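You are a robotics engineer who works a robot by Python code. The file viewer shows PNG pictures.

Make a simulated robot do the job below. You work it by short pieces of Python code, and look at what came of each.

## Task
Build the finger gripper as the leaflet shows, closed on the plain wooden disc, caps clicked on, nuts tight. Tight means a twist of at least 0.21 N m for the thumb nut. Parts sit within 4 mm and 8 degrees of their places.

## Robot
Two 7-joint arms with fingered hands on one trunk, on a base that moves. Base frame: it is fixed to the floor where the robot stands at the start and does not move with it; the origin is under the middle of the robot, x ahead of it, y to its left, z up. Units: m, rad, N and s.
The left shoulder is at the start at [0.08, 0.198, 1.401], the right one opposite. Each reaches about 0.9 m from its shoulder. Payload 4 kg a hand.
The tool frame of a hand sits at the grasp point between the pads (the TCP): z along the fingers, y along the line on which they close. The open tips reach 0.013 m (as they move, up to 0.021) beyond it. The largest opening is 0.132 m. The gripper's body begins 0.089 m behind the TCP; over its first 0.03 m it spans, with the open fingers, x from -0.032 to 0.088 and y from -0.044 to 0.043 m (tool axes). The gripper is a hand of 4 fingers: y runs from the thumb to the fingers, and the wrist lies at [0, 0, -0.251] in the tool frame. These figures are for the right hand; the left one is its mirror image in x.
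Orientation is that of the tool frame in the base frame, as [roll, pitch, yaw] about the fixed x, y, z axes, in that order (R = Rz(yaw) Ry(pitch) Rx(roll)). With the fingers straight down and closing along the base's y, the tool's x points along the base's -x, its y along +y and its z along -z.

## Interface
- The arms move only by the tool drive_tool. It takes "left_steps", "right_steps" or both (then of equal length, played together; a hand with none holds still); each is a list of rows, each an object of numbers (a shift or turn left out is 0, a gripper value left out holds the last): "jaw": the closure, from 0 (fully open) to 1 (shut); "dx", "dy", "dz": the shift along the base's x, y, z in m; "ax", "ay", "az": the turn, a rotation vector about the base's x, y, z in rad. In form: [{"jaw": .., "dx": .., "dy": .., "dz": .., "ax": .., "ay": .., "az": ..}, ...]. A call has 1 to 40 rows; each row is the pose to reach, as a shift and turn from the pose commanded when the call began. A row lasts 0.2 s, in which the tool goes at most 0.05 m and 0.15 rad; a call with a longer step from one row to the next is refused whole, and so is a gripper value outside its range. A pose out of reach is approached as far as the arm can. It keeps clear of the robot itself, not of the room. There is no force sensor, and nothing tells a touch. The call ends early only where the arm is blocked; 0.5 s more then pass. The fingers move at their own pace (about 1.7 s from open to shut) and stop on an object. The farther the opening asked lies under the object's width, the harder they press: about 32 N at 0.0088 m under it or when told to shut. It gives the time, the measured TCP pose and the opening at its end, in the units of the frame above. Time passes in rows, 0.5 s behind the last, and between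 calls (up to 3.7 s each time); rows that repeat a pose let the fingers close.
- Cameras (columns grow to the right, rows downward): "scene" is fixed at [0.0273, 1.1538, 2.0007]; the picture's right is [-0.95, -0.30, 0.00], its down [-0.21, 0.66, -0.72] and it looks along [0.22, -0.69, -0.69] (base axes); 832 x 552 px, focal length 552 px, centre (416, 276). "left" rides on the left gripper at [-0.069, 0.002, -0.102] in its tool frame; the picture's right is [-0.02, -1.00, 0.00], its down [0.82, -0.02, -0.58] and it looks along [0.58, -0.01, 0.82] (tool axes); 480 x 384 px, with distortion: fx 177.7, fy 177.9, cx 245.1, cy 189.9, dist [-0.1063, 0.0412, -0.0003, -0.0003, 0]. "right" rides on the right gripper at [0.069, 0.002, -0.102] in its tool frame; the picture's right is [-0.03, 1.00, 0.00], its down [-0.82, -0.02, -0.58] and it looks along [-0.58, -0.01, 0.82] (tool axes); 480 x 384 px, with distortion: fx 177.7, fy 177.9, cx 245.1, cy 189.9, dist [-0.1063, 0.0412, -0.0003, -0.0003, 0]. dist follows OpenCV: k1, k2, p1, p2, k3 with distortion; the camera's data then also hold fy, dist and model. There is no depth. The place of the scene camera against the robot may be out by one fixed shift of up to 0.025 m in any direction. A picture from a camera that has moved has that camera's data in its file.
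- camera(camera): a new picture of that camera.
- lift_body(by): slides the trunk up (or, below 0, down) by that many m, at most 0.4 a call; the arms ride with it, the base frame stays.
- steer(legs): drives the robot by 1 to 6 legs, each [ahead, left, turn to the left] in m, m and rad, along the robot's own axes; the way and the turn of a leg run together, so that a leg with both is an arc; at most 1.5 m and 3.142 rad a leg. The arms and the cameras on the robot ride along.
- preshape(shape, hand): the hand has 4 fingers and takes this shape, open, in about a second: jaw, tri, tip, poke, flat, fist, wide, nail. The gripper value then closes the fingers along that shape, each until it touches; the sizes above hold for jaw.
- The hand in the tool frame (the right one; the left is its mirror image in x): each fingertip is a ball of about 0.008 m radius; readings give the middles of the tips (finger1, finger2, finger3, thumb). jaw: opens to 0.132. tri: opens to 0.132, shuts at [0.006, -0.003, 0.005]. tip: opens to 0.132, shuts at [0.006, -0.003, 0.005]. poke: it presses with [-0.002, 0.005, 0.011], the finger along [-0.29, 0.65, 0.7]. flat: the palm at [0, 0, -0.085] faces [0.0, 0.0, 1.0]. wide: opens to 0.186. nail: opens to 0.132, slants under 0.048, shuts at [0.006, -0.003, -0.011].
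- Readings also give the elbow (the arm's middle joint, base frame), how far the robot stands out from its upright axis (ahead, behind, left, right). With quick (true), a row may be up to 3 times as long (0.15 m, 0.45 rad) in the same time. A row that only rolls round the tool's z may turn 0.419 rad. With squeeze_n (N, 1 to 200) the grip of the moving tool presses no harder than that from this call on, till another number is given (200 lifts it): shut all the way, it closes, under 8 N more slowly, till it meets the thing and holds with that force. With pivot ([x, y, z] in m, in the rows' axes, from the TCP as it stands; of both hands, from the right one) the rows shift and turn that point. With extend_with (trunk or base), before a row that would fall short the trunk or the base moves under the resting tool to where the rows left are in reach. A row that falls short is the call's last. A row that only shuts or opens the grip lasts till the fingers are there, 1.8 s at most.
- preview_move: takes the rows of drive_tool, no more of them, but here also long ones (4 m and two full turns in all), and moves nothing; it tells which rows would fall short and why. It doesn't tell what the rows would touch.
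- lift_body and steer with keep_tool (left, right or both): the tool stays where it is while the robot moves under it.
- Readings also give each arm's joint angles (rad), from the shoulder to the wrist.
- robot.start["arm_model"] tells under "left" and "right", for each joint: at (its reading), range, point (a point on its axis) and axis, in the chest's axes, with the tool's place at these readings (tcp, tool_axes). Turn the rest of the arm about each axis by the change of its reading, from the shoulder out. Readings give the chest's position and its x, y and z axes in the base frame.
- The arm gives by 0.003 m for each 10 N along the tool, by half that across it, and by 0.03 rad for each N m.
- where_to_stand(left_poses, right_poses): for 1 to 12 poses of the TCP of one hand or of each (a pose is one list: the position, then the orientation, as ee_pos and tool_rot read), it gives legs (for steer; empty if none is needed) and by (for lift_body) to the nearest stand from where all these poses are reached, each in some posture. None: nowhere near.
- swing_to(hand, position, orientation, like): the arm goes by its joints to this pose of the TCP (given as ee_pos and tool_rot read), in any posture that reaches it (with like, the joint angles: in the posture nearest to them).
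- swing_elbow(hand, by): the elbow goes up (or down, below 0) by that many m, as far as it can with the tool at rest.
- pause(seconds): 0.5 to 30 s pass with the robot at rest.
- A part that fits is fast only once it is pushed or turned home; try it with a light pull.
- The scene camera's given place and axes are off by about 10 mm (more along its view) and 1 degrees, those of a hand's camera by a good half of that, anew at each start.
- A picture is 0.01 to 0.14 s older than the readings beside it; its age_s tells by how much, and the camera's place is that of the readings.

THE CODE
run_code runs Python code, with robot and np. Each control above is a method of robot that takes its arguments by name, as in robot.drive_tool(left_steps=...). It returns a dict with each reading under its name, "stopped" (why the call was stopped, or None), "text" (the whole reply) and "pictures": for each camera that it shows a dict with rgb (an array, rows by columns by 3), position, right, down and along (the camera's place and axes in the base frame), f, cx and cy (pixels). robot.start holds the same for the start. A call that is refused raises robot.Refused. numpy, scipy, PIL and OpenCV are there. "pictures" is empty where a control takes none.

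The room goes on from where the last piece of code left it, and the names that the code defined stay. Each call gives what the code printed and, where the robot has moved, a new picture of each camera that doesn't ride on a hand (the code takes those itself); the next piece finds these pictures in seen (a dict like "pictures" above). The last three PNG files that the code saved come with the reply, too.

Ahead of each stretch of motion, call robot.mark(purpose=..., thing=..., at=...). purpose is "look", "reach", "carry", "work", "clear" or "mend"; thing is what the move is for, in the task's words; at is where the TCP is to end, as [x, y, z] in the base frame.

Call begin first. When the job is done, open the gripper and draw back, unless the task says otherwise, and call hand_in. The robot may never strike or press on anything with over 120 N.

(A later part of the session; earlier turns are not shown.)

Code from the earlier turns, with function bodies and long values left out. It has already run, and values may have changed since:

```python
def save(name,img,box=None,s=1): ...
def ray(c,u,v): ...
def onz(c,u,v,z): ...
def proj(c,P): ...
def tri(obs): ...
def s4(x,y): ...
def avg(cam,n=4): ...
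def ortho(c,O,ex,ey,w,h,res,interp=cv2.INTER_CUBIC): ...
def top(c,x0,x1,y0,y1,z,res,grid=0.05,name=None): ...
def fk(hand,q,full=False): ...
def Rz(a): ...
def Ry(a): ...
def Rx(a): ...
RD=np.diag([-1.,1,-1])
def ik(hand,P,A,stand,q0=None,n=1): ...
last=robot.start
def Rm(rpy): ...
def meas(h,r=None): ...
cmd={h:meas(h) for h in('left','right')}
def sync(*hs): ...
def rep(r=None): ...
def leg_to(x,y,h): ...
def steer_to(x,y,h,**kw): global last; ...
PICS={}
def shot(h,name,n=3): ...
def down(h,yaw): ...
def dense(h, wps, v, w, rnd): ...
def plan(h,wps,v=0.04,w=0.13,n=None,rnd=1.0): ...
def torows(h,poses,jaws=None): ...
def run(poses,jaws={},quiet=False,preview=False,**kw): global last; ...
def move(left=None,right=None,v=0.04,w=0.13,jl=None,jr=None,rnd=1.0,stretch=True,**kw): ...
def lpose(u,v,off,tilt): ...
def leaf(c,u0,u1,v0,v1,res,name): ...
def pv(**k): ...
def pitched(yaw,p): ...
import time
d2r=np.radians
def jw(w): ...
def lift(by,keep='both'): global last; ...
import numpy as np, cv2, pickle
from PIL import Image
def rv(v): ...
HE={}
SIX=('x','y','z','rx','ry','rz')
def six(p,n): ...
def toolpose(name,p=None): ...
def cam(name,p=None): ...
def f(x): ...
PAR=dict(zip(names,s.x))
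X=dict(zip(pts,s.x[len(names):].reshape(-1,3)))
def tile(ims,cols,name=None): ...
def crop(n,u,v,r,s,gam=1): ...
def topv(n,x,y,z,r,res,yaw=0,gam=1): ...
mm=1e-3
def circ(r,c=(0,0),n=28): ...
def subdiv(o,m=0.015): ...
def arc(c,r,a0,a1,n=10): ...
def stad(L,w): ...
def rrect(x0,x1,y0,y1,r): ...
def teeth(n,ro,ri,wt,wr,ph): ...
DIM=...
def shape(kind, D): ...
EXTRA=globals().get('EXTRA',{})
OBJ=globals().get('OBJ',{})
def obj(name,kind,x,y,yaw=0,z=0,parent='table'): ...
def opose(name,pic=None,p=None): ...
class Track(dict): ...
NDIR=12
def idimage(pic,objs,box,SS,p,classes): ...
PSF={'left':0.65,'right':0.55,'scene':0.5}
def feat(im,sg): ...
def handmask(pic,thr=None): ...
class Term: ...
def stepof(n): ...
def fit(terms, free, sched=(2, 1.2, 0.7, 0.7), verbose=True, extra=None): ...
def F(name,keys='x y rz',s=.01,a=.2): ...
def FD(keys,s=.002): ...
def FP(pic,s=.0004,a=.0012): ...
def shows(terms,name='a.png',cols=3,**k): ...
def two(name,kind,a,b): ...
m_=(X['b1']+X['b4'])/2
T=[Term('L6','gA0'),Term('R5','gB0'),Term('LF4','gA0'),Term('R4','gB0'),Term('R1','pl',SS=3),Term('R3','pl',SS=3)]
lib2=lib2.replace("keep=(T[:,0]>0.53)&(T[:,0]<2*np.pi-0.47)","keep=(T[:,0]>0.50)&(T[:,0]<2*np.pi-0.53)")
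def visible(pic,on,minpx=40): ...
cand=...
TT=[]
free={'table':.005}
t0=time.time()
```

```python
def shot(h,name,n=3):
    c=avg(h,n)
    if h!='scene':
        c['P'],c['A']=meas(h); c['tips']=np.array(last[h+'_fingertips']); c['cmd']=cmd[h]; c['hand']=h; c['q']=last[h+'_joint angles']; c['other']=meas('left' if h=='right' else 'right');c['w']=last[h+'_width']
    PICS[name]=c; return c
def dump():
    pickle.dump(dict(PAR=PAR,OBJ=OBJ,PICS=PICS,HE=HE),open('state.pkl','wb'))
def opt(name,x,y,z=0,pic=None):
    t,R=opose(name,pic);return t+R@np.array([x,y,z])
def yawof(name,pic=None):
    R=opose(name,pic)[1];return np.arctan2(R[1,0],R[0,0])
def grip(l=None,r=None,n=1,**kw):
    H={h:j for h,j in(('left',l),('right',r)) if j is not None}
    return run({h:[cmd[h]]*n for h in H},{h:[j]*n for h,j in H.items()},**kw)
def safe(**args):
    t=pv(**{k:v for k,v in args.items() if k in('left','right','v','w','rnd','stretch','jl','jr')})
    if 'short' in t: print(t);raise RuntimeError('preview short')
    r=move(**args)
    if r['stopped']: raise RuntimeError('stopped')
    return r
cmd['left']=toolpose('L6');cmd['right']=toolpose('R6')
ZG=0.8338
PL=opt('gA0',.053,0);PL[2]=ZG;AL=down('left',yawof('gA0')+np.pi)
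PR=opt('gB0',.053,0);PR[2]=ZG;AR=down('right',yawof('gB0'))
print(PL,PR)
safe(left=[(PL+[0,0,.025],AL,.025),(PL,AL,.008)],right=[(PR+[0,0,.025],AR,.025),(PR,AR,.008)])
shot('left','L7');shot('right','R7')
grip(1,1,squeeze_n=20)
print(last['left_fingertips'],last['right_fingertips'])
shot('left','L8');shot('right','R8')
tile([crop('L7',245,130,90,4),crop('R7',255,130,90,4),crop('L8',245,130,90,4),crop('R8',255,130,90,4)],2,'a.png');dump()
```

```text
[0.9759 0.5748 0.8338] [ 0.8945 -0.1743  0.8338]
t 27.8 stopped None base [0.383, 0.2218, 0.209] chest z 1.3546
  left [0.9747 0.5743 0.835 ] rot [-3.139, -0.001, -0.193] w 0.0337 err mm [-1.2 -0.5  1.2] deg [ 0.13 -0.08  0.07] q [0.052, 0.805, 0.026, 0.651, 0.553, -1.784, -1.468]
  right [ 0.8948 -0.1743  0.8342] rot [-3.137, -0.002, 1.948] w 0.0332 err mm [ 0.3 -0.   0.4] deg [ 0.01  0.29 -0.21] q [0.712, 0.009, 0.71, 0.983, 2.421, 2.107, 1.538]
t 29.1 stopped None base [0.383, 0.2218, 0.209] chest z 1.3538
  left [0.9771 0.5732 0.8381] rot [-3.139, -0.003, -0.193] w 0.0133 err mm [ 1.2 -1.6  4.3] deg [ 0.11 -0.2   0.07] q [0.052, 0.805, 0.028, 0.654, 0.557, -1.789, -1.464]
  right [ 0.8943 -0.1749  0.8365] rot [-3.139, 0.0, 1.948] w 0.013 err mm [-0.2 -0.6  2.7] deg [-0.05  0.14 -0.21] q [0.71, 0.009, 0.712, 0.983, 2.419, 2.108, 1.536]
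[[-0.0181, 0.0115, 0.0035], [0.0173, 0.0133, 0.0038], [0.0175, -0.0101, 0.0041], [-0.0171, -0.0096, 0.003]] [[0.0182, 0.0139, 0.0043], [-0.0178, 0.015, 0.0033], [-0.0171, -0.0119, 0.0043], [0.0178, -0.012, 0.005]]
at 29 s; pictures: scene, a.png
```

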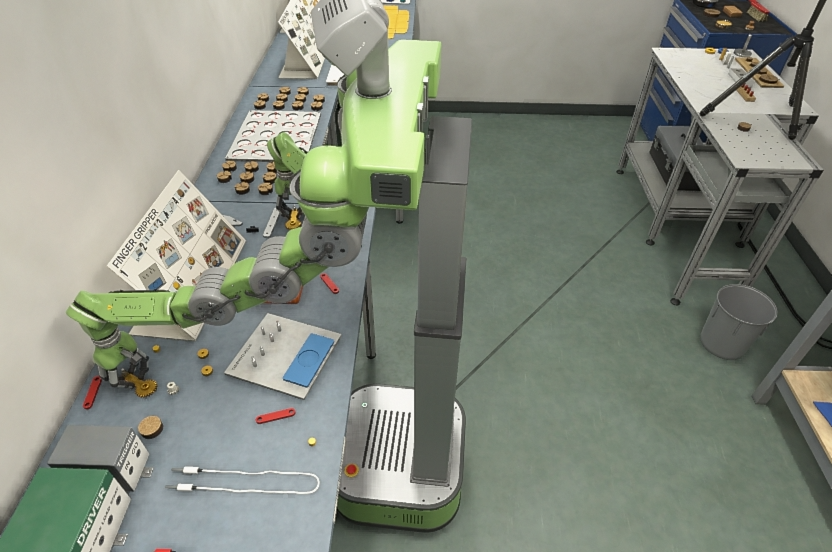

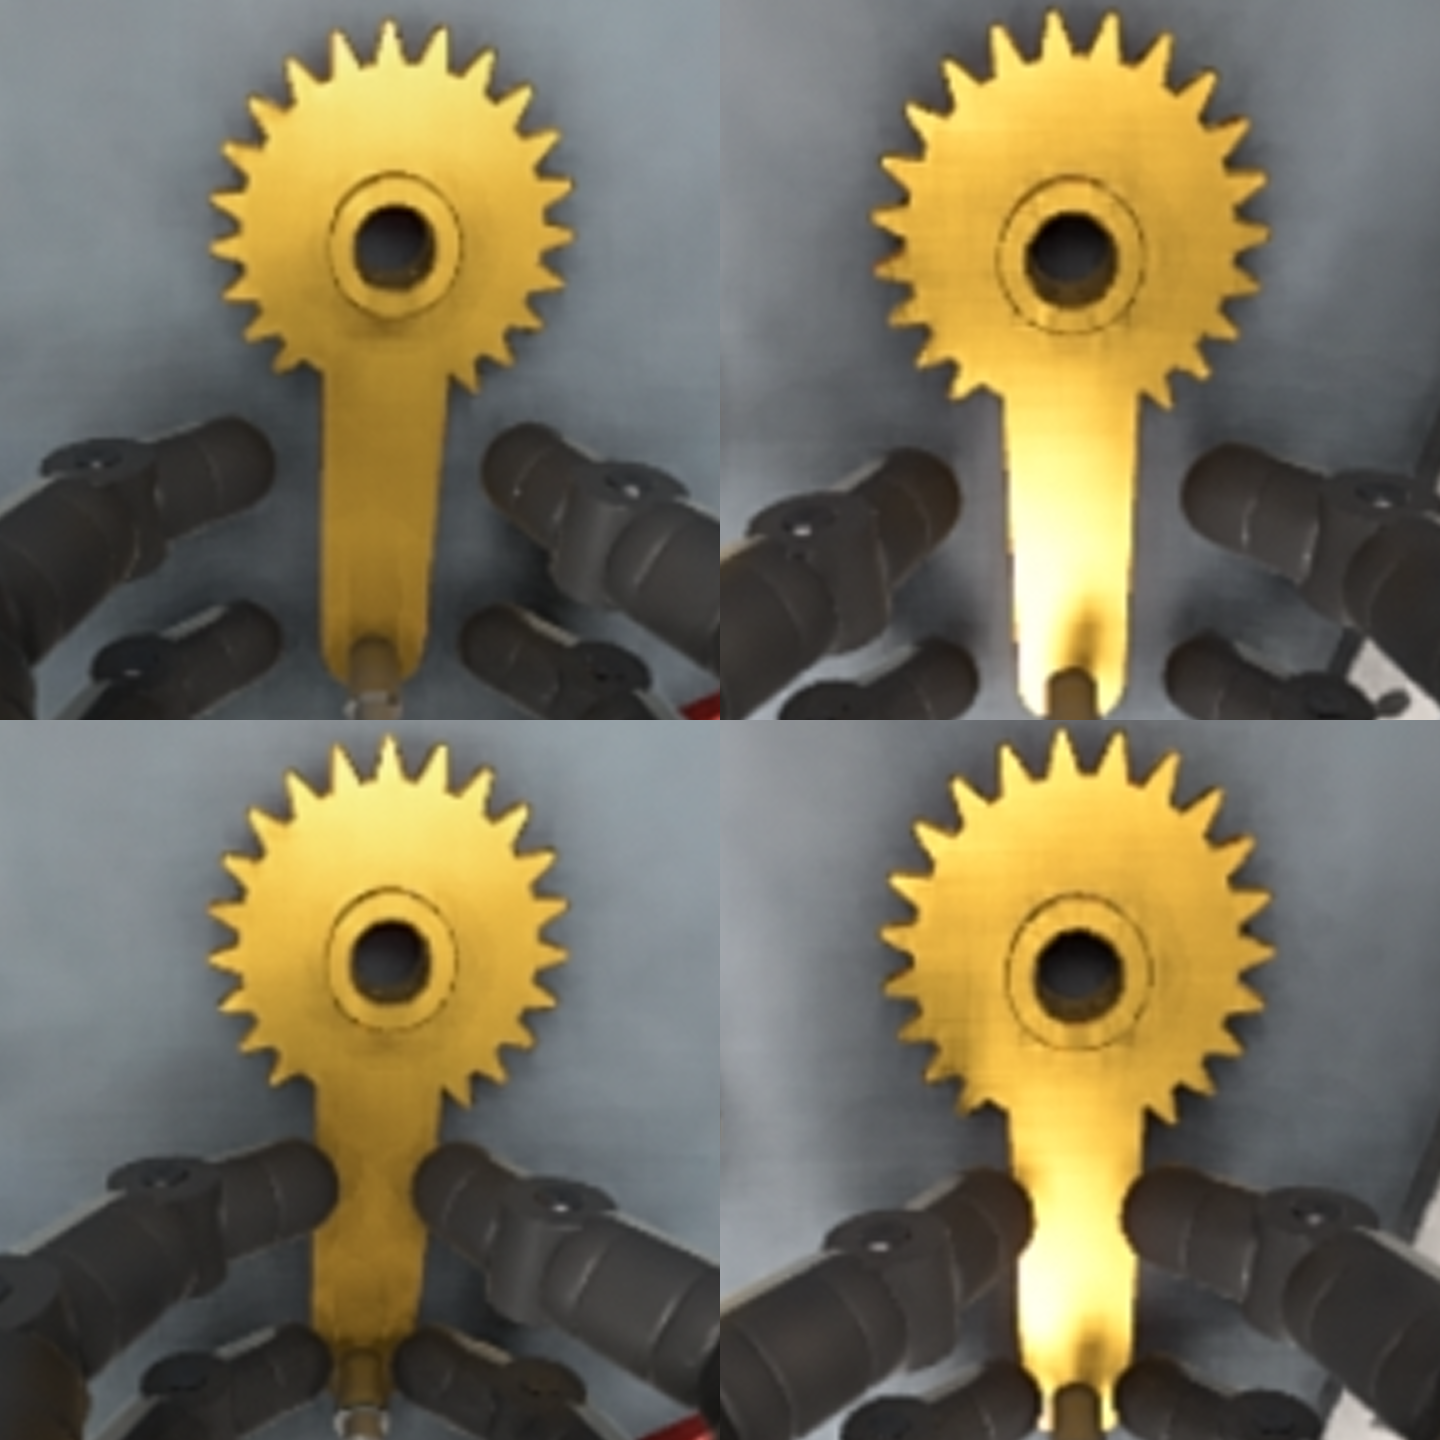

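```python
T2=[Term('L7','gA0',r=4),Term('R7','gB0',r=4)]
fr={**FP('L7'),**FP('R7')}
for k in fr: fr[k]=(0,.003 if k[-2]=='.' else .002)
fit(T2,fr,verbose=2)
for n,o,src in(('L8','gA1','gA0'),('R8','gB1','gB0')):
    obj(o,'gear',PAR[src+'.x'],PAR[src+'.y'],PAR[src+'.rz']);T2.append(Term(n,o,r=4));fit(T2[-1:],F(o,'x y z rx ry rz'),sched=(3,2,1.2,.7,.7))
ims=[]
for n in('L7','R7','L8','R8'):
    c=cam(n);P,A=toolpose(n);W=P+c['tips']@A.T;print(n,W[:,2]);u0=245 if n[0]=='L' else 255
    im=crop(n,u0,185,50,7,.6)
    for w in W:
        uv=proj(c,w);rr=0.008/((w-c['position'])@c['along'])*c['f'];cv2.circle(im,tuple(np.int32((uv-[u0-50,135])*7)),int(rr*7),(0,255,0),1)
    ims.append(im)
tile(ims,2,'a.png')
```

```text
L7.x=0.34(0.06|0.00) L7.y=-0.33(0.09|-0.00) L7.z=0.84(0.25|-0.06) L7.rx=0.01(0.11|-0.01) L7.ry=0.02(0.11|-0.01) L7.rz=0.06(0.07|-0.00) R7.x=-0.74(0.07|-0.00) R7.y=-0.00(0.06|0.01) R7.z=0.53(0.19|0.04) R7.rx=0.06(0.10|0.01) R7.ry=0.01(0.10|0.02) R7.rz=0.08(0.06|0.00)
q [('L7', 0.81), ('R7', 0.81)]
gA1.x=925.43(0.07|0.02) gA1.y=583.96(0.06|-0.01) gA1.z=0.26(0.25|0.19) gA1.rx=0.31(0.28|-0.06) gA1.ry=0.25(0.31|-0.23) gA1.rz=-12.53(0.10|-0.02)
q [('L8', 0.81)]
gB1.x=875.98(0.07|0.01) gB1.y=-125.29(0.07|-0.02) gB1.z=-0.05(0.21|0.01) gB1.rx=-0.05(0.26|0.00) gB1.ry=-0.62(0.22|-0.06) gB1.rz=-68.30(0.09|-0.00)
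q [('R8', 0.66)]
L7 [0.8313 0.8304 0.8309 0.8302]
R7 [0.8301 0.8291 0.8303 0.8292]
L8 [0.8345 0.8343 0.8341 0.8351]
R8 [0.8322 0.8332 0.8322 0.8315]
at 29 s; pictures: a.png
```

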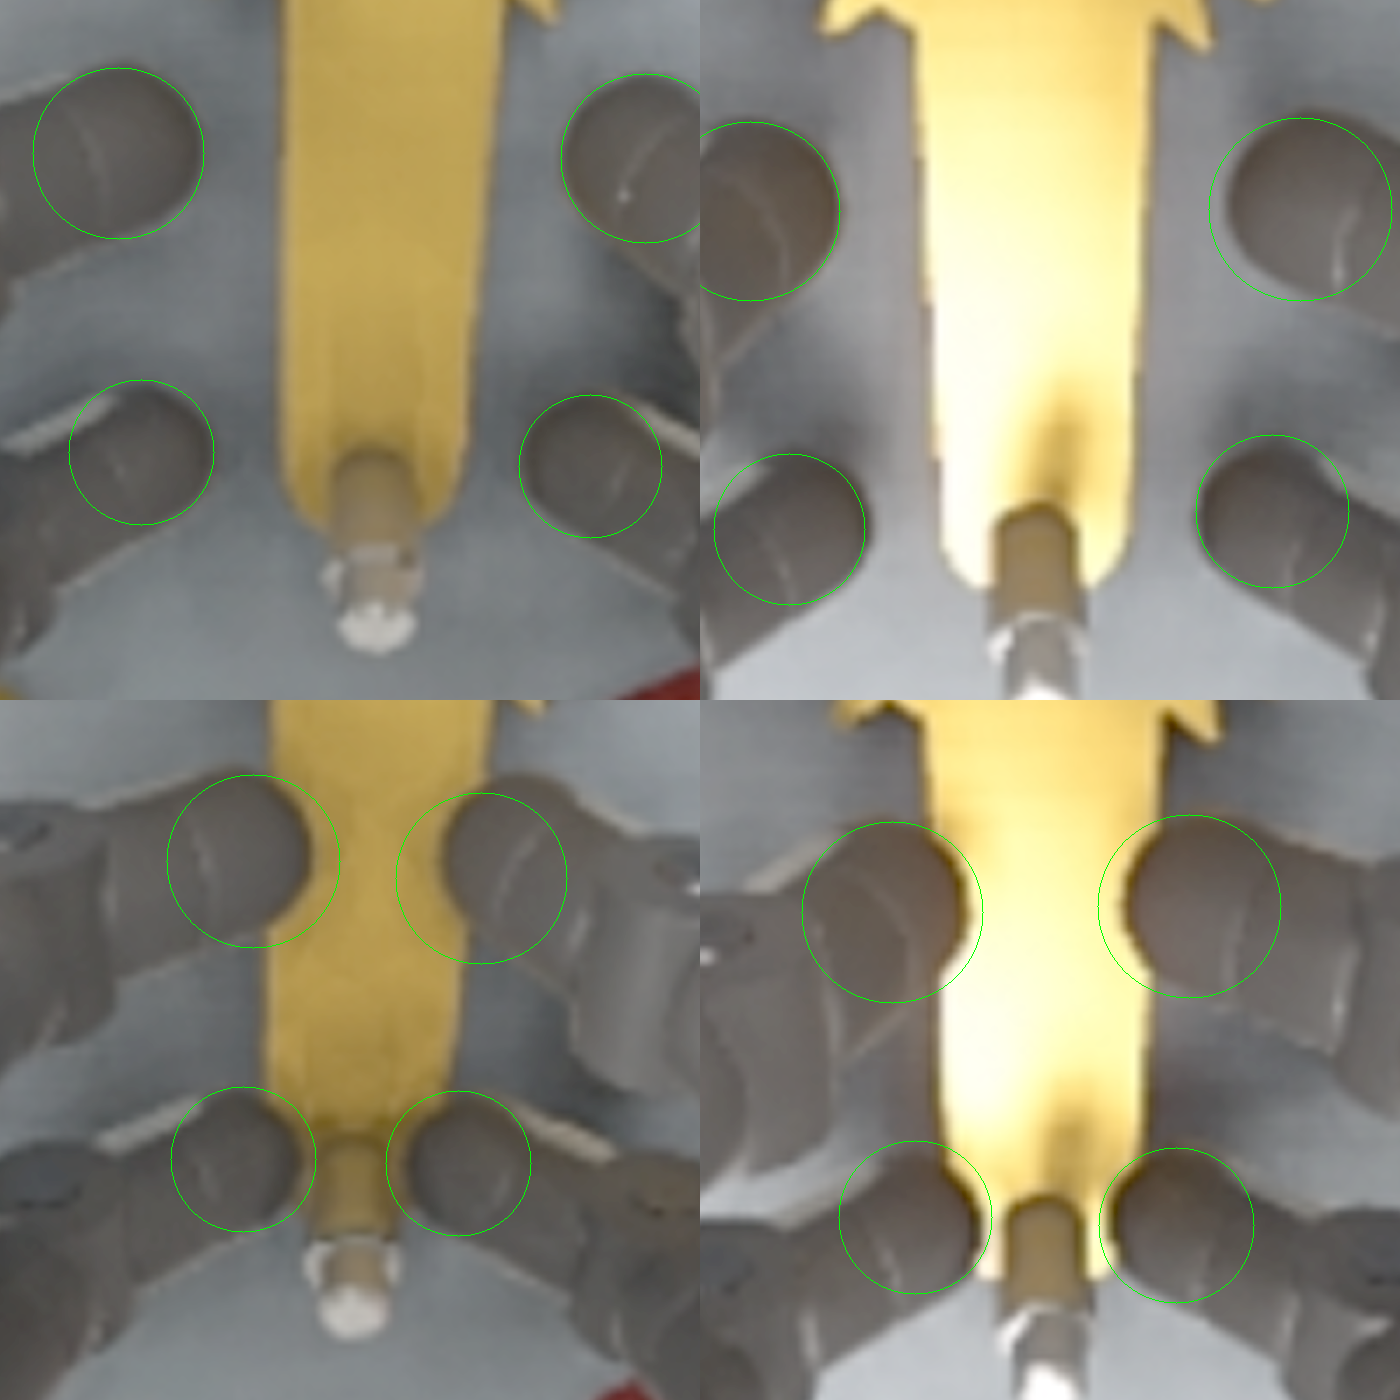

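```python
robot.mark(purpose='mend',thing='gear arms',at=[0.976,0.574,0.833])
grip(jw(.029),jw(.029),quiet=True)
move(left=[(cmd['left'][0]+[0.0008,0,-.0040],None,.004)],right=[(cmd['right'][0]+[0.0005,0,-.0029],None,.004)])
print(last['left_fingertips'],last['right_fingertips'])
shot('left','L9');shot('right','R9')
grip(1,1,squeeze_n=9)
print(last['left_fingertips'],last['right_fingertips'])
shot('left','L10');shot('right','R10')
tile([crop('L9',245,150,70,4),crop('R9',255,150,70,4),crop('L10',245,150,70,4),crop('R10',255,150,70,4)],2,'a.png')
```

```text
t 31.9 stopped None base [0.3829, 0.2218, 0.209] chest z 1.3544
  left [0.9769 0.5729 0.8341] rot [-3.139, -0.003, -0.193] w 0.0302 err mm [ 0.2 -1.9  4.3] deg [ 0.11 -0.2   0.07] q [0.051, 0.826, 0.01, 0.63, 0.545, -1.761, -1.477]
  right [ 0.8949 -0.1747  0.8339] rot [-3.136, 0.002, 1.948] w 0.0294 err mm [-0.1 -0.4  3. ] deg [-0.23  0.26 -0.21] q [0.709, 0.023, 0.7, 0.974, 2.423, 2.098, 1.546]
[[-0.018, 0.023, 0.0049], [0.0172, 0.0227, 0.0047], [0.0183, -0.0227, 0.0055], [-0.0183, -0.0216, 0.0053]] [[0.0188, 0.022, 0.0049], [-0.0182, 0.0222, 0.0048], [-0.0182, -0.0227, 0.0055], [0.0178, -0.0229, 0.006]]
t 33.0 stopped None base [0.383, 0.2218, 0.209] chest z 1.3531
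  left [0.9774 0.5743 0.8344] rot [3.142, -0.003, -0.196] w 0.0162 err mm [ 0.7 -0.5  4.6] deg [-0.01 -0.17 -0.1 ] q [0.052, 0.822, 0.012, 0.634, 0.546, -1.761, -1.48]
  right [ 0.8957 -0.1733  0.8341] rot [-3.141, 0.0, 1.95] w 0.0201 err mm [0.7 1.  3.2] deg [-0.01  0.03 -0.1 ] q [0.709, 0.021, 0.7, 0.976, 2.426, 2.094, 1.548]
[[-0.0176, 0.016, 0.0049], [0.0185, 0.0168, 0.005], [0.0178, -0.0151, 0.0043], [-0.0177, -0.0161, 0.0058]] [[0.0177, 0.0146, 0.0051], [-0.0178, 0.0162, 0.0045], [-0.0181, -0.0181, 0.0051], [0.0182, -0.0181, 0.0048]]
at 33 s; pictures: scene, a.png
```

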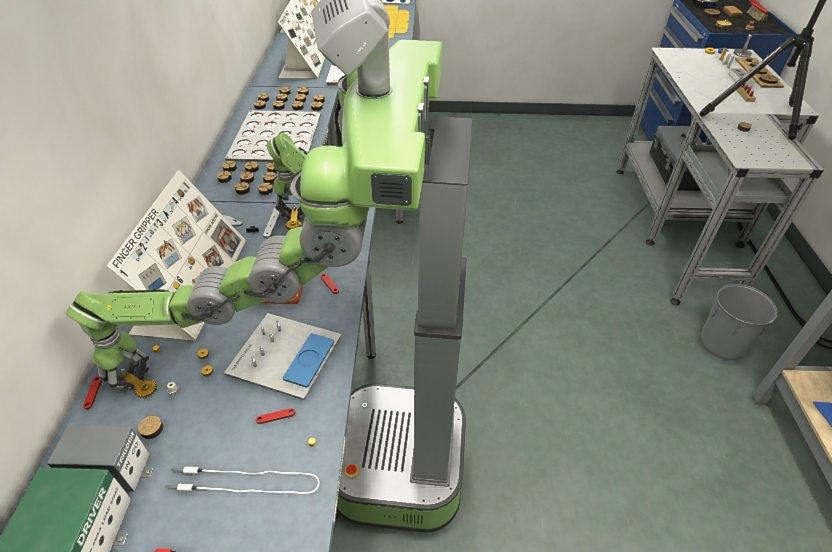

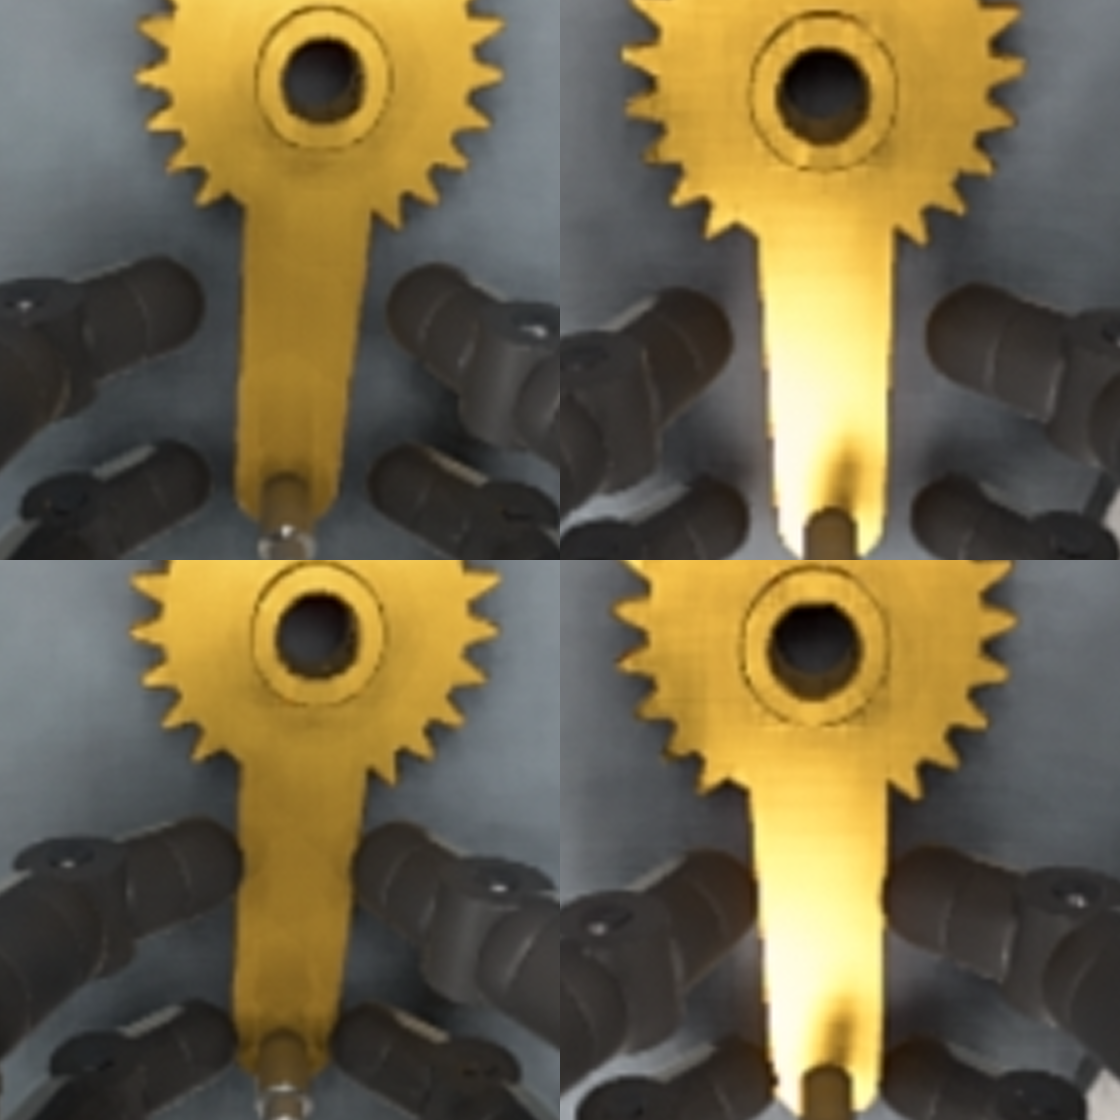

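```python
robot.mark(purpose='carry',thing='gear arms',at=[0.64,0.42,0.87])
move(left=[(cmd['left'][0]+[0,0,.016],None,.005),(cmd['left'][0]+[0,0,.05],None,.012)],right=[(cmd['right'][0]+[0,0,.016],None,.005),(cmd['right'][0]+[0,0,.05],None,.012)])
print(last['left_fingertips'],last['right_fingertips'])
shot('left','L11');shot('right','R11')
tile([crop('L11',245,130,90,4),crop('R11',255,130,90,4)],2,'a.png')
```

```text
t 35.1 stopped None base [0.3829, 0.2218, 0.209] chest z 1.3543
  left [0.9752 0.5728 0.8812] rot [3.142, -0.001, -0.194] w 0.01 err mm [-1.5 -2.   1.4] deg [ 0.01 -0.06  0.01] q [0.052, 0.712, 0.171, 0.759, 0.667, -2.009, -1.356]
  right [ 0.8958 -0.1749  0.8805] rot [-3.138, -0.002, 1.948] w 0.016 err mm [ 0.8 -0.6 -0.4] deg [ 0.03  0.23 -0.21] q [0.712, -0.03, 0.84, 1.002, 2.313, 2.281, 1.428]
[[-0.019, 0.0046, 0.0024], [0.0181, 0.0109, 0.0039], [0.0174, -0.0093, 0.0036], [-0.0183, -0.0065, 0.0023]] [[0.0182, 0.0033, 0.0006], [-0.0184, 0.0099, 0.0027], [-0.0183, -0.01, 0.0027], [0.0178, -0.0105, 0.0024]]
at 38 s; pictures: scene, a.png
```

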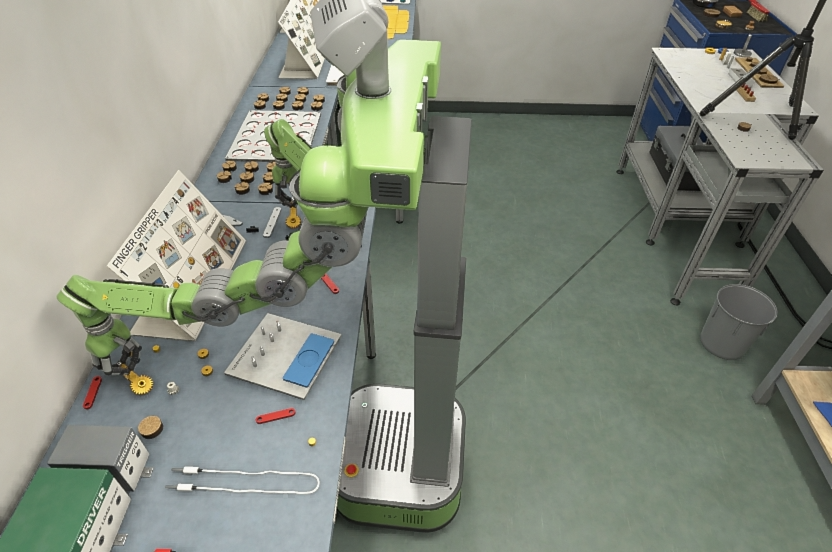

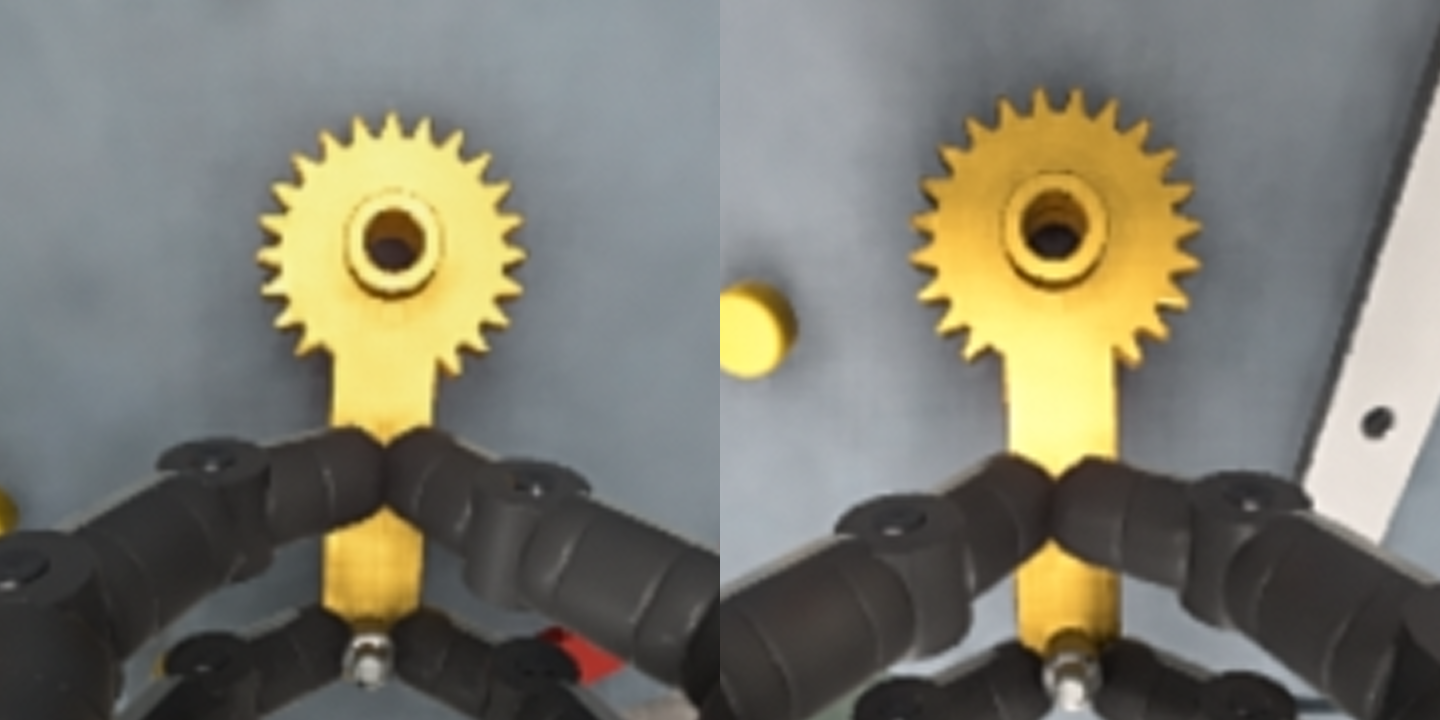

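```python
T2=[]
for n,o,src in(('L11','gA2','gA1'),('R11','gB2','gB1')):
    obj(o,'gear',PAR[src+'.x'],PAR[src+'.y'],PAR[src+'.rz'],z=0.012);PAR[o+'.ry']=-0.42
    t=Term(n,o,r=12);fit([t],F(o,'x y z rx ry rz'),sched=(5,4,3,3,2),verbose=0)
    t=Term(n,o,r=4);fit([t],F(o,'x y z rx ry rz'),sched=(2,1.2,.7,.7));T2.append(t)
    print(opt(o,-.026,0,0),opt(o,.075,0,0),toolpose(n)[0])
shows(T2)
```

```text
gA2.x=935.64(0.10|-0.01) gA2.y=584.21(0.08|-0.06) gA2.z=-1.44(0.34|0.86) gA2.rx=2.84(0.34|-0.27) gA2.ry=-30.39(0.34|0.60) gA2.rz=-13.88(0.13|0.13)
q [('L11', 0.39)]
[0.9139 0.5896 0.8056] [0.9984 0.5687 0.8567] [0.9752 0.5728 0.8812]
gB2.x=877.55(0.08|-0.02) gB2.y=-132.71(0.08|0.03) gB2.z=3.24(0.31|0.84) gB2.rx=-0.44(0.32|0.07) gB2.ry=-22.87(0.37|0.13) gB2.rz=-67.03(0.12|-0.06)
q [('R11', 0.49)]
[ 0.8682 -0.1107  0.8133] [ 0.9045 -0.1963  0.8526] [ 0.8958 -0.1749  0.8805]
at 38 s; pictures: a.png
```

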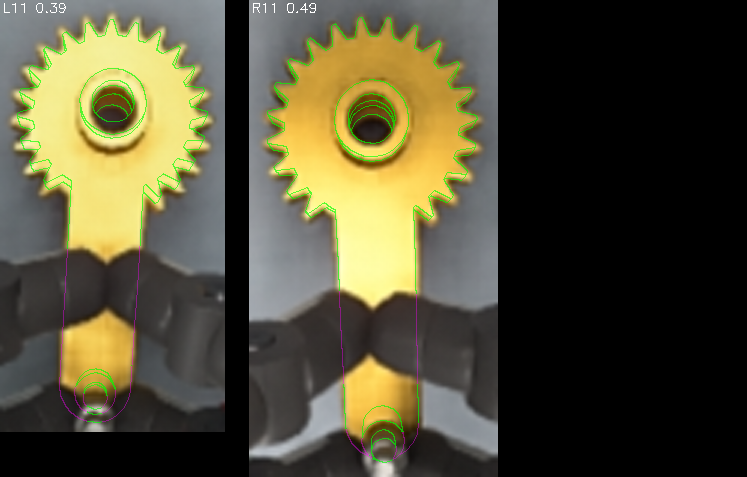

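```python
robot.mark(purpose='mend',thing='gear arms',at=[0.976,0.574,0.85])
move(left=[(cmd['left'][0]+[0,0,-.038],None,.008)],right=[(cmd['right'][0]+[0,0,-.038],None,.008)])
grip(jw(.034),jw(.034),quiet=True)
move(left=[(cmd['left'][0]+[0,0,.05],None,.02)],right=[(cmd['right'][0]+[0,0,.05],None,.02)])
shot('left','L12');shot('right','R12')
def preshape(h,s):
    global last
    last=robot.preshape(shape=s,hand=h);print(last['stopped'],last[h+'_width'],last[h+'_fingertips'])
preshape('right','nail')
shot('right','R13')
grip(r=jw(.032));print(last['right_fingertips'])
shot('right','R14')
tile([crop('L12',245,150,120,3),crop('R12',255,150,120,3),crop('R13',245,190,190,720/380),crop('R14',255,190,120,3,.6)],2,'a.png')
```

```text
t 40.6 stopped None base [0.3829, 0.2218, 0.209] chest z 1.3543
  left [0.9743 0.574  0.8433] rot [-3.141, -0.001, -0.195] w 0.0101 err mm [-2.4 -0.8  1.5] deg [ 0.02 -0.06 -0.05] q [0.052, 0.782, 0.063, 0.667, 0.572, -1.824, -1.45]
  right [ 0.8952 -0.1757  0.8437] rot [-3.138, -0.004, 1.948] w 0.0026 err mm [ 0.2 -1.4  0.8] deg [ 0.14  0.28 -0.21] q [0.712, 0.007, 0.723, 0.997, 2.398, 2.145, 1.513]
t 43.1 stopped None base [0.383, 0.2218, 0.209] chest z 1.3508
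  left [0.975  0.5741 0.8937] rot [-3.141, -0.003, -0.195] w 0.0341 err mm [-1.7 -0.7  1.9] deg [ 0.   -0.18 -0.05] q [0.052, 0.7, 0.195, 0.794, 0.705, -2.077, -1.318]
  right [ 0.8943 -0.1737  0.8936] rot [3.141, 0.001, 1.948] w 0.0323 err mm [-0.7  0.6  0.7] deg [-0.04 -0.05 -0.21] q [0.71, -0.04, 0.876, 1.014, 2.272, 2.34, 1.389]
None 0.1221 [[0.0179, 0.0729, 0.0056], [-0.0186, 0.0714, 0.0059], [-0.018, -0.0726, 0.006], [0.0183, -0.0727, 0.0043]]
t 46.4 stopped None base [0.383, 0.2218, 0.209] chest z 1.3508
  left [0.9751 0.5745 0.8939] rot [-3.141, -0.003, -0.195] w 0.0341 err mm [-1.6 -0.3  2.1] deg [ 0.   -0.18 -0.05] q [0.052, 0.703, 0.194, 0.792, 0.703, -2.077, -1.319]
  right [ 0.894  -0.1752  0.8943] rot [-3.141, 0.001, 1.948] w 0.0323 err mm [-1.  -0.9  1.4] deg [-0.07  0.01 -0.21] q [0.712, -0.042, 0.878, 1.012, 2.271, 2.344, 1.386]
[[0.0175, 0.0232, -0.0106], [-0.0183, 0.0239, -0.0111], [-0.0183, -0.0238, -0.0098], [0.0178, -0.024, -0.0108]]
at 46 s; pictures: scene, a.png
```

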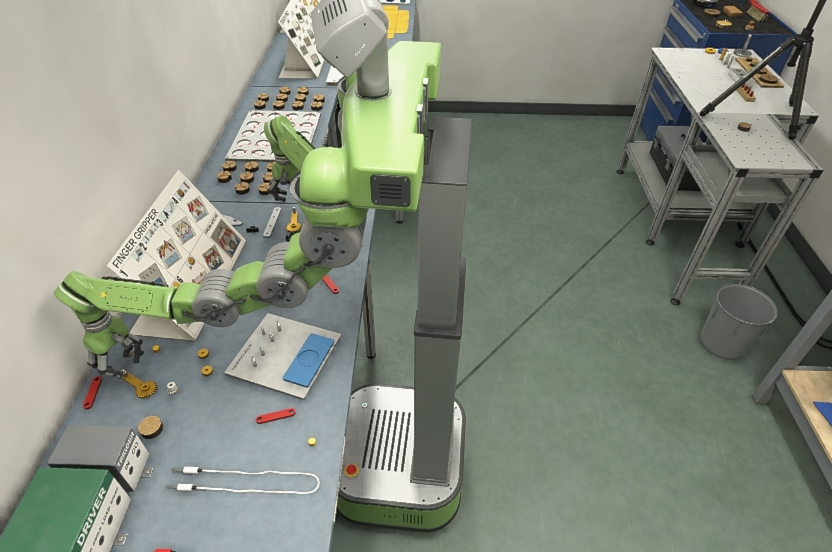

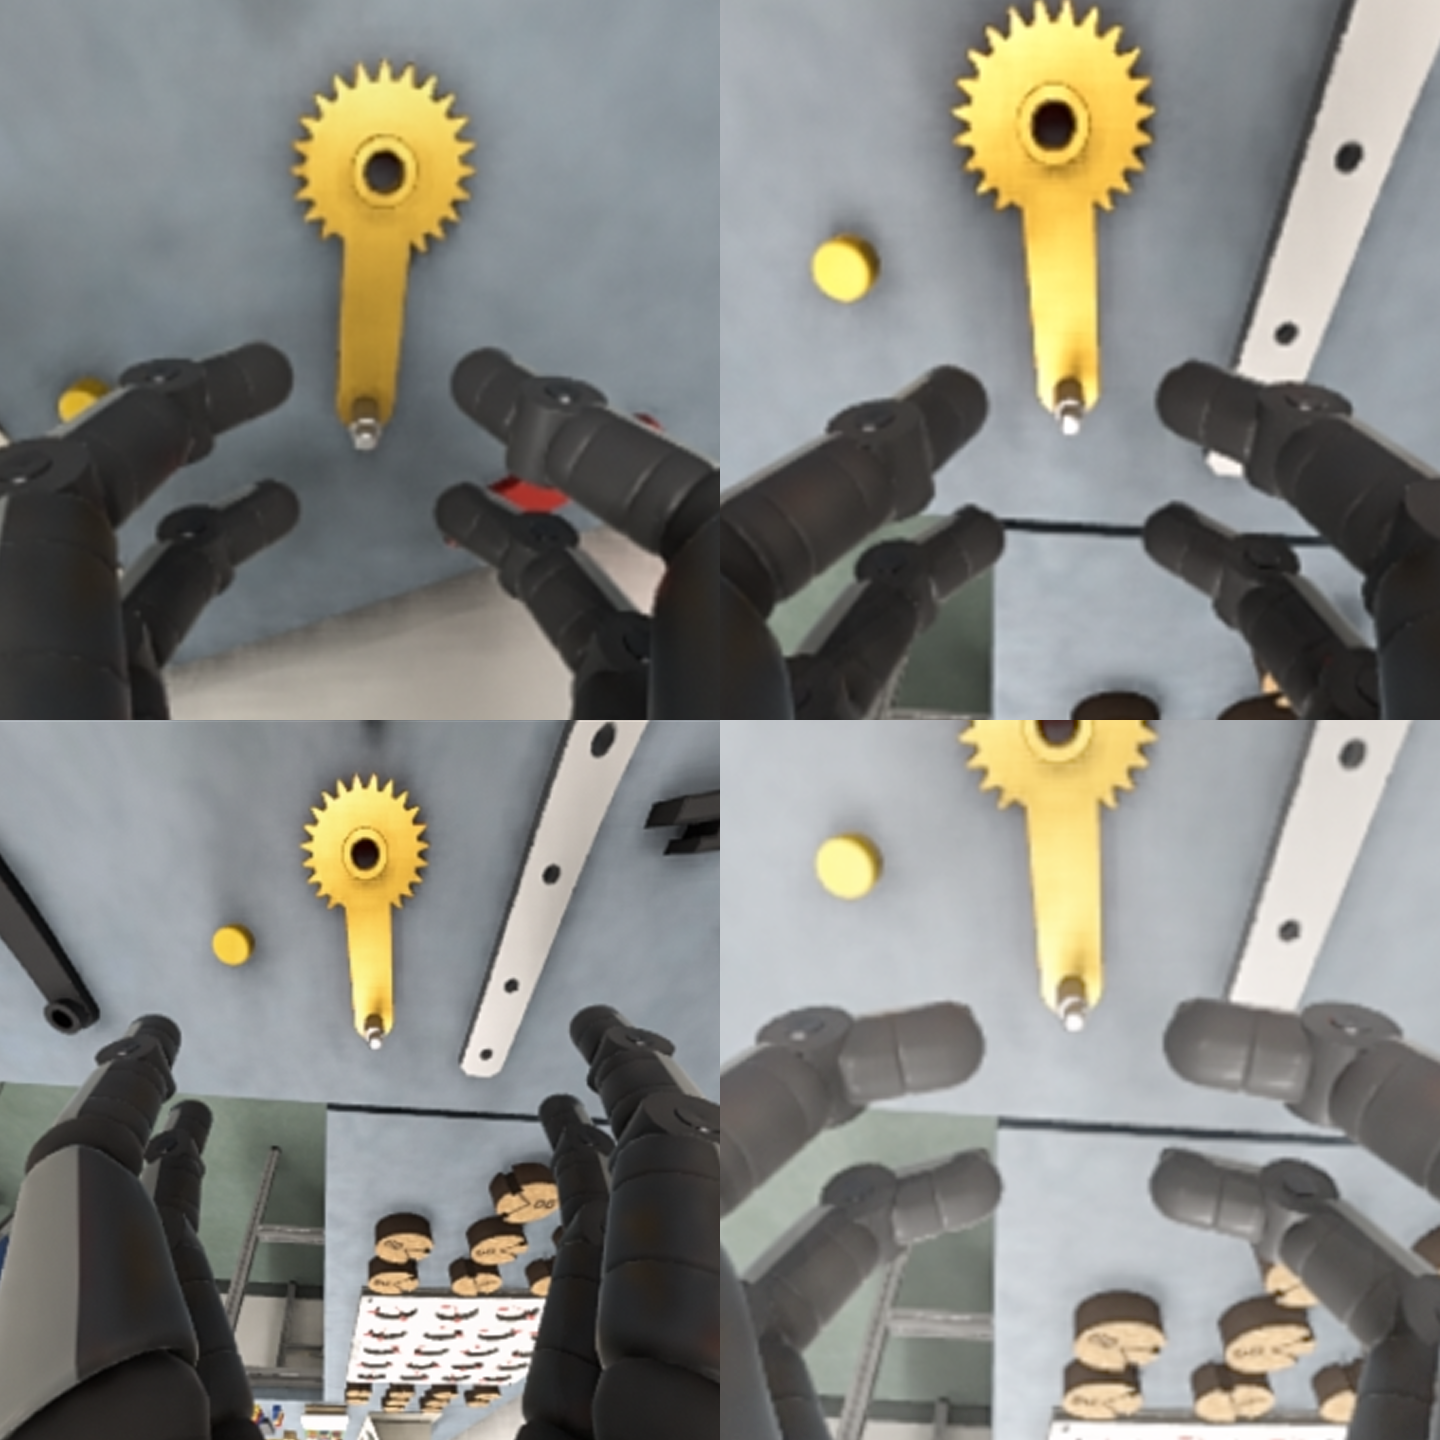

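```python
T2=[]
for n,o,src in(('L12','gA3','gA1'),('R14','gB3','gB1')):
    obj(o,'gear',PAR[src+'.x'],PAR[src+'.y'],PAR[src+'.rz'])
    t=Term(n,o,r=12);fit([t],F(o),sched=(5,5,4,3,3,2),verbose=0)
    t=Term(n,o,r=4);fit([t],F(o),sched=(2,1.2,.7,.7));T2.append(t)
n='R14';c=cam(n);P,A=toolpose(n);W=P+c['tips']@A.T
im=crop(n,255,205,80,9,.55)
for w in W:
    uv=proj(c,w);rr=0.008/((w-c['position'])@c['along'])*c['f'];cv2.circle(im,tuple(np.int32((uv-[255-80,125])*9)),int(rr*9),(0,255,0),1)
save('a.png',im[300:1150]);shows(T2,'b.png')
```

```text
gA3.x=921.53(0.08|0.03) gA3.y=587.54(0.07|0.01) gA3.rz=-13.45(0.10|-0.02)
q [('L12', 0.76)]
gB3.x=867.67(0.06|0.01) gB3.y=-113.51(0.07|-0.01) gB3.rz=-65.87(0.10|0.00)
q [('R14', 0.84)]
at 46 s; pictures: a.png, b.png
```

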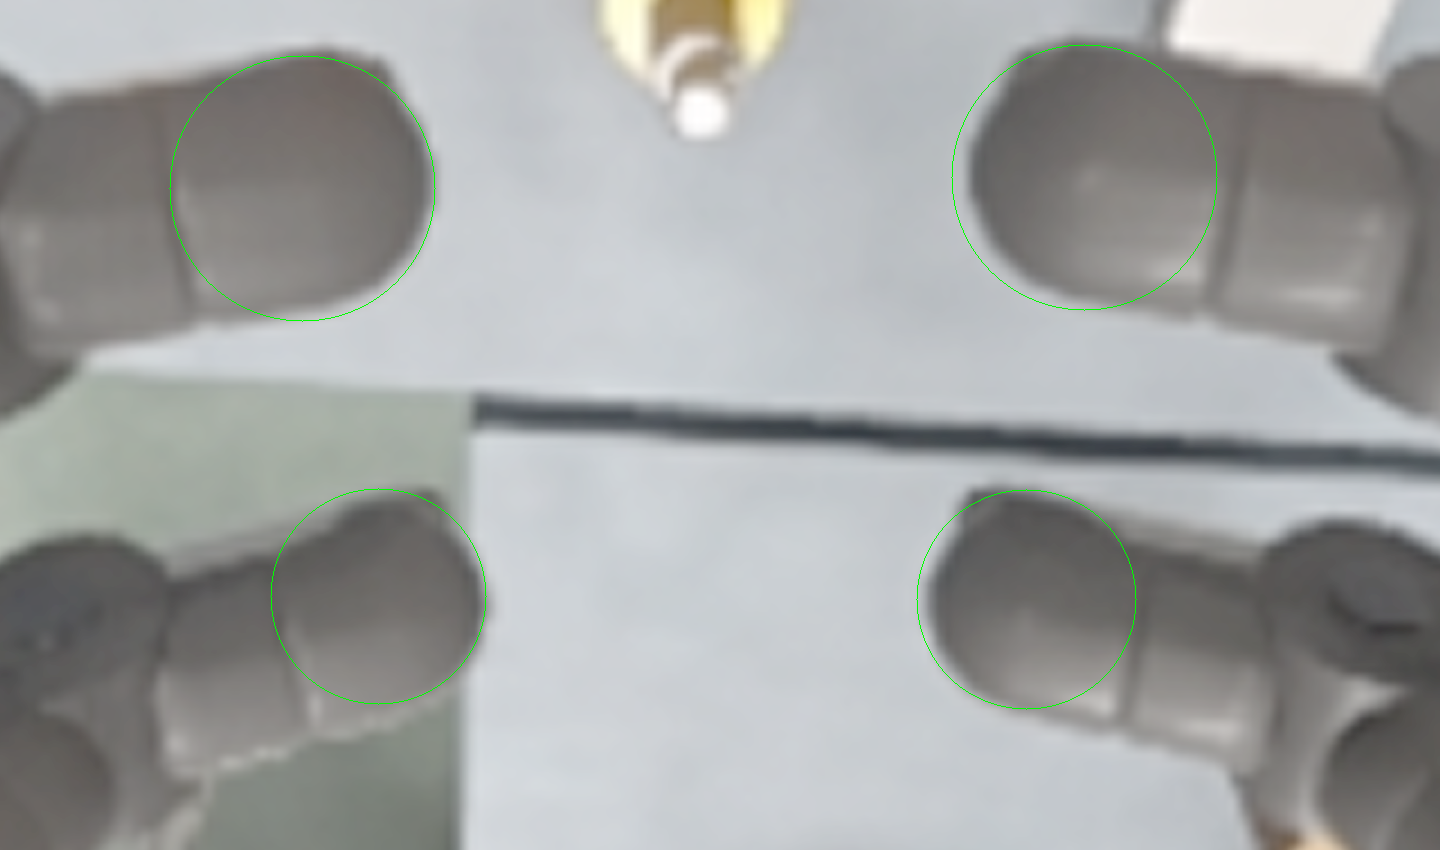

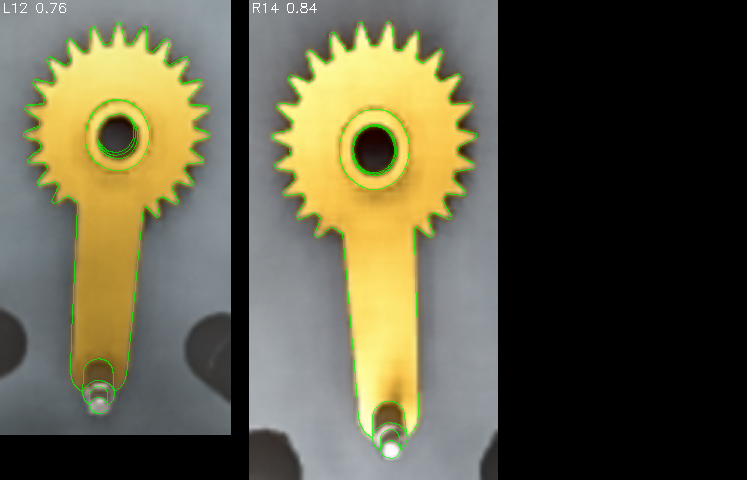

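```python
robot.mark(purpose='reach',thing='gear arm',at=[0.889,-0.161,0.82])
sync('right')
PR=opt('gB3',.0525,0);PR[2]=0.8170;AR=down('right',yawof('gB3'))
safe(right=[(PR+[0,0,.03],AR,.025),(PR+[0,0,.008],AR,.011),(PR,AR,.004)])
print(last['right_fingertips'])
shot('right','R15')
grip(r=1,squeeze_n=5)
print(last['right_fingertips'])
shot('right','R16')
tile([crop('R15',255,150,110,3.3,.7),crop('R16',255,150,110,3.3,.7)],2,'a.png')
```

```text
t 48.0 stopped None base [0.383, 0.2218, 0.209] chest z 1.3536
  left [0.9751 0.5746 0.8939] rot [-3.141, -0.003, -0.195] w 0.0341 err mm [-1.6 -0.2  2.1] deg [ 0.   -0.18 -0.05] q [0.052, 0.705, 0.187, 0.789, 0.696, -2.063, -1.326]
  right [ 0.8914 -0.1617  0.8168] rot [-3.138, -0.005, 1.994] w 0.0324 err mm [ 2.3 -0.3 -0.2] deg [0.18 0.31 0.11] q [0.691, -0.014, 0.679, 1.002, 2.452, 2.054, 1.541]
[[0.0175, 0.0232, -0.0106], [-0.0183, 0.0239, -0.0111], [-0.0182, -0.0244, -0.0103], [0.0178, -0.024, -0.0108]]
t 48.7 stopped None base [0.3829, 0.2218, 0.209] chest z 1.3536
  left [0.9751 0.5745 0.8939] rot [-3.141, -0.003, -0.195] w 0.0341 err mm [-1.6 -0.3  2.1] deg [ 0.   -0.18 -0.05] q [0.052, 0.707, 0.185, 0.787, 0.696, -2.063, -1.328]
  right [ 0.8904 -0.1592  0.8161] rot [-3.138, -0.005, 1.994] w 0.023 err mm [ 1.3  2.2 -0.9] deg [0.18 0.31 0.11] q [0.689, -0.014, 0.679, 1.002, 2.452, 2.054, 1.541]
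[[0.0174, 0.0174, -0.0107], [-0.0179, 0.0173, -0.0112], [-0.0191, -0.0184, -0.011], [0.018, -0.0185, -0.0111]]
at 49 s; pictures: scene, a.png
```

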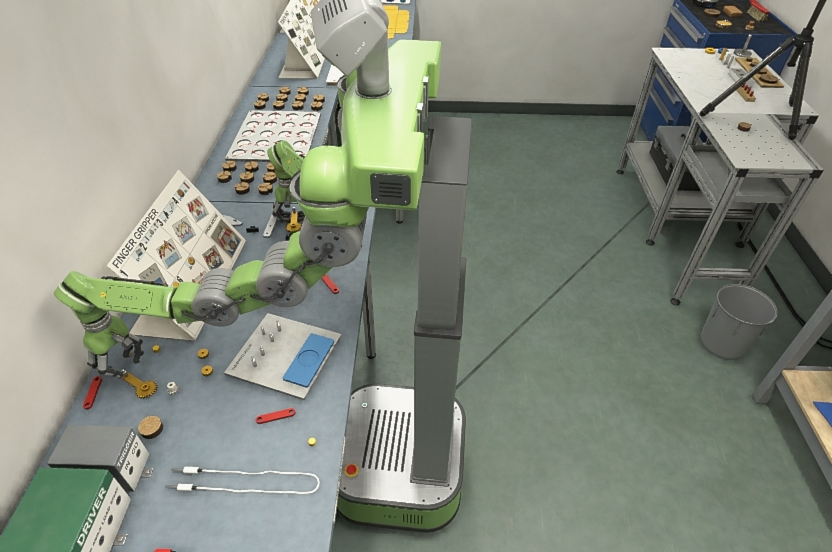

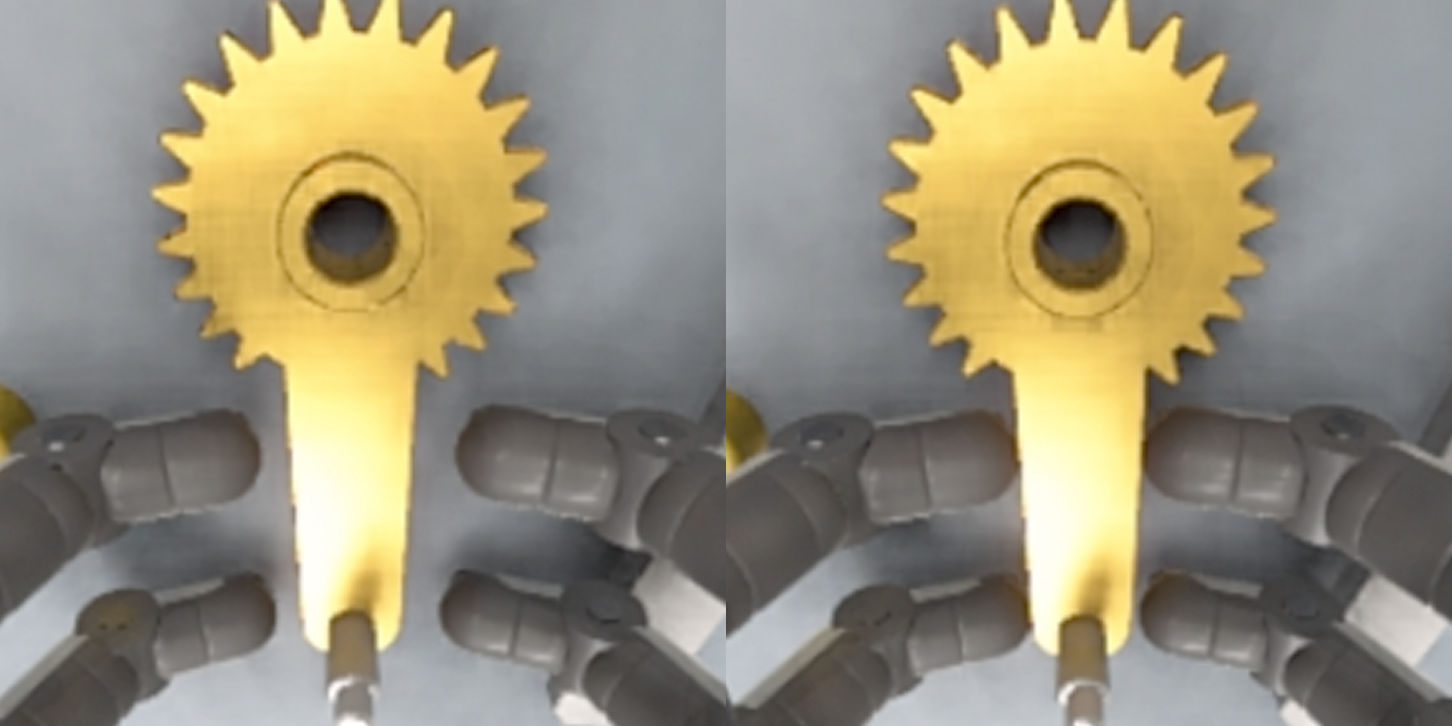

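```python
def FPw(pic,s=.002,a=.002): return FP(pic,s,a)
for n in('R15','R16'):
    fit([Term(n,'gB3',r=4)],FPw(n),sched=(2,2,1.2,.7,.7),verbose=2);print(toolpose(n)[0])
n='R16';c=cam(n);P,A=toolpose(n);W=P+c['tips']@A.T;print(W)
im=crop(n,255,205,60,12,.55)
for w in W:
    uv=proj(c,w);rr=0.008/((w-c['position'])@c['along'])*c['f'];cv2.circle(im,tuple(np.int32((uv-[255-60,145])*12)),int(rr*12),(0,255,0),1)
save('a.png',im[100:1150])
```

```text
R15.x=-1.24(0.06|0.00) R15.y=0.12(0.06|0.01) R15.z=-0.10(0.16|-0.01) R15.rx=0.08(0.09|0.01) R15.ry=0.02(0.10|-0.00) R15.rz=-0.04(0.06|0.01)
q [('R15', 0.75)]
[ 0.8902 -0.1616  0.8167]
R16.x=-1.04(0.07|0.01) R16.y=-1.96(0.06|-0.01) R16.z=0.04(0.16|0.02) R16.rx=0.10(0.10|-0.01) R16.ry=0.02(0.10|0.01) R16.rz=-0.25(0.06|-0.00)
q [('R16', 0.75)]
[ 0.8894 -0.1612  0.8161]
[[ 0.8982 -0.1382  0.8269]
 [ 0.9125 -0.1705  0.8272]
 [ 0.8804 -0.1861  0.8271]
 [ 0.8652 -0.1523  0.8274]]
at 49 s; pictures: a.png
```

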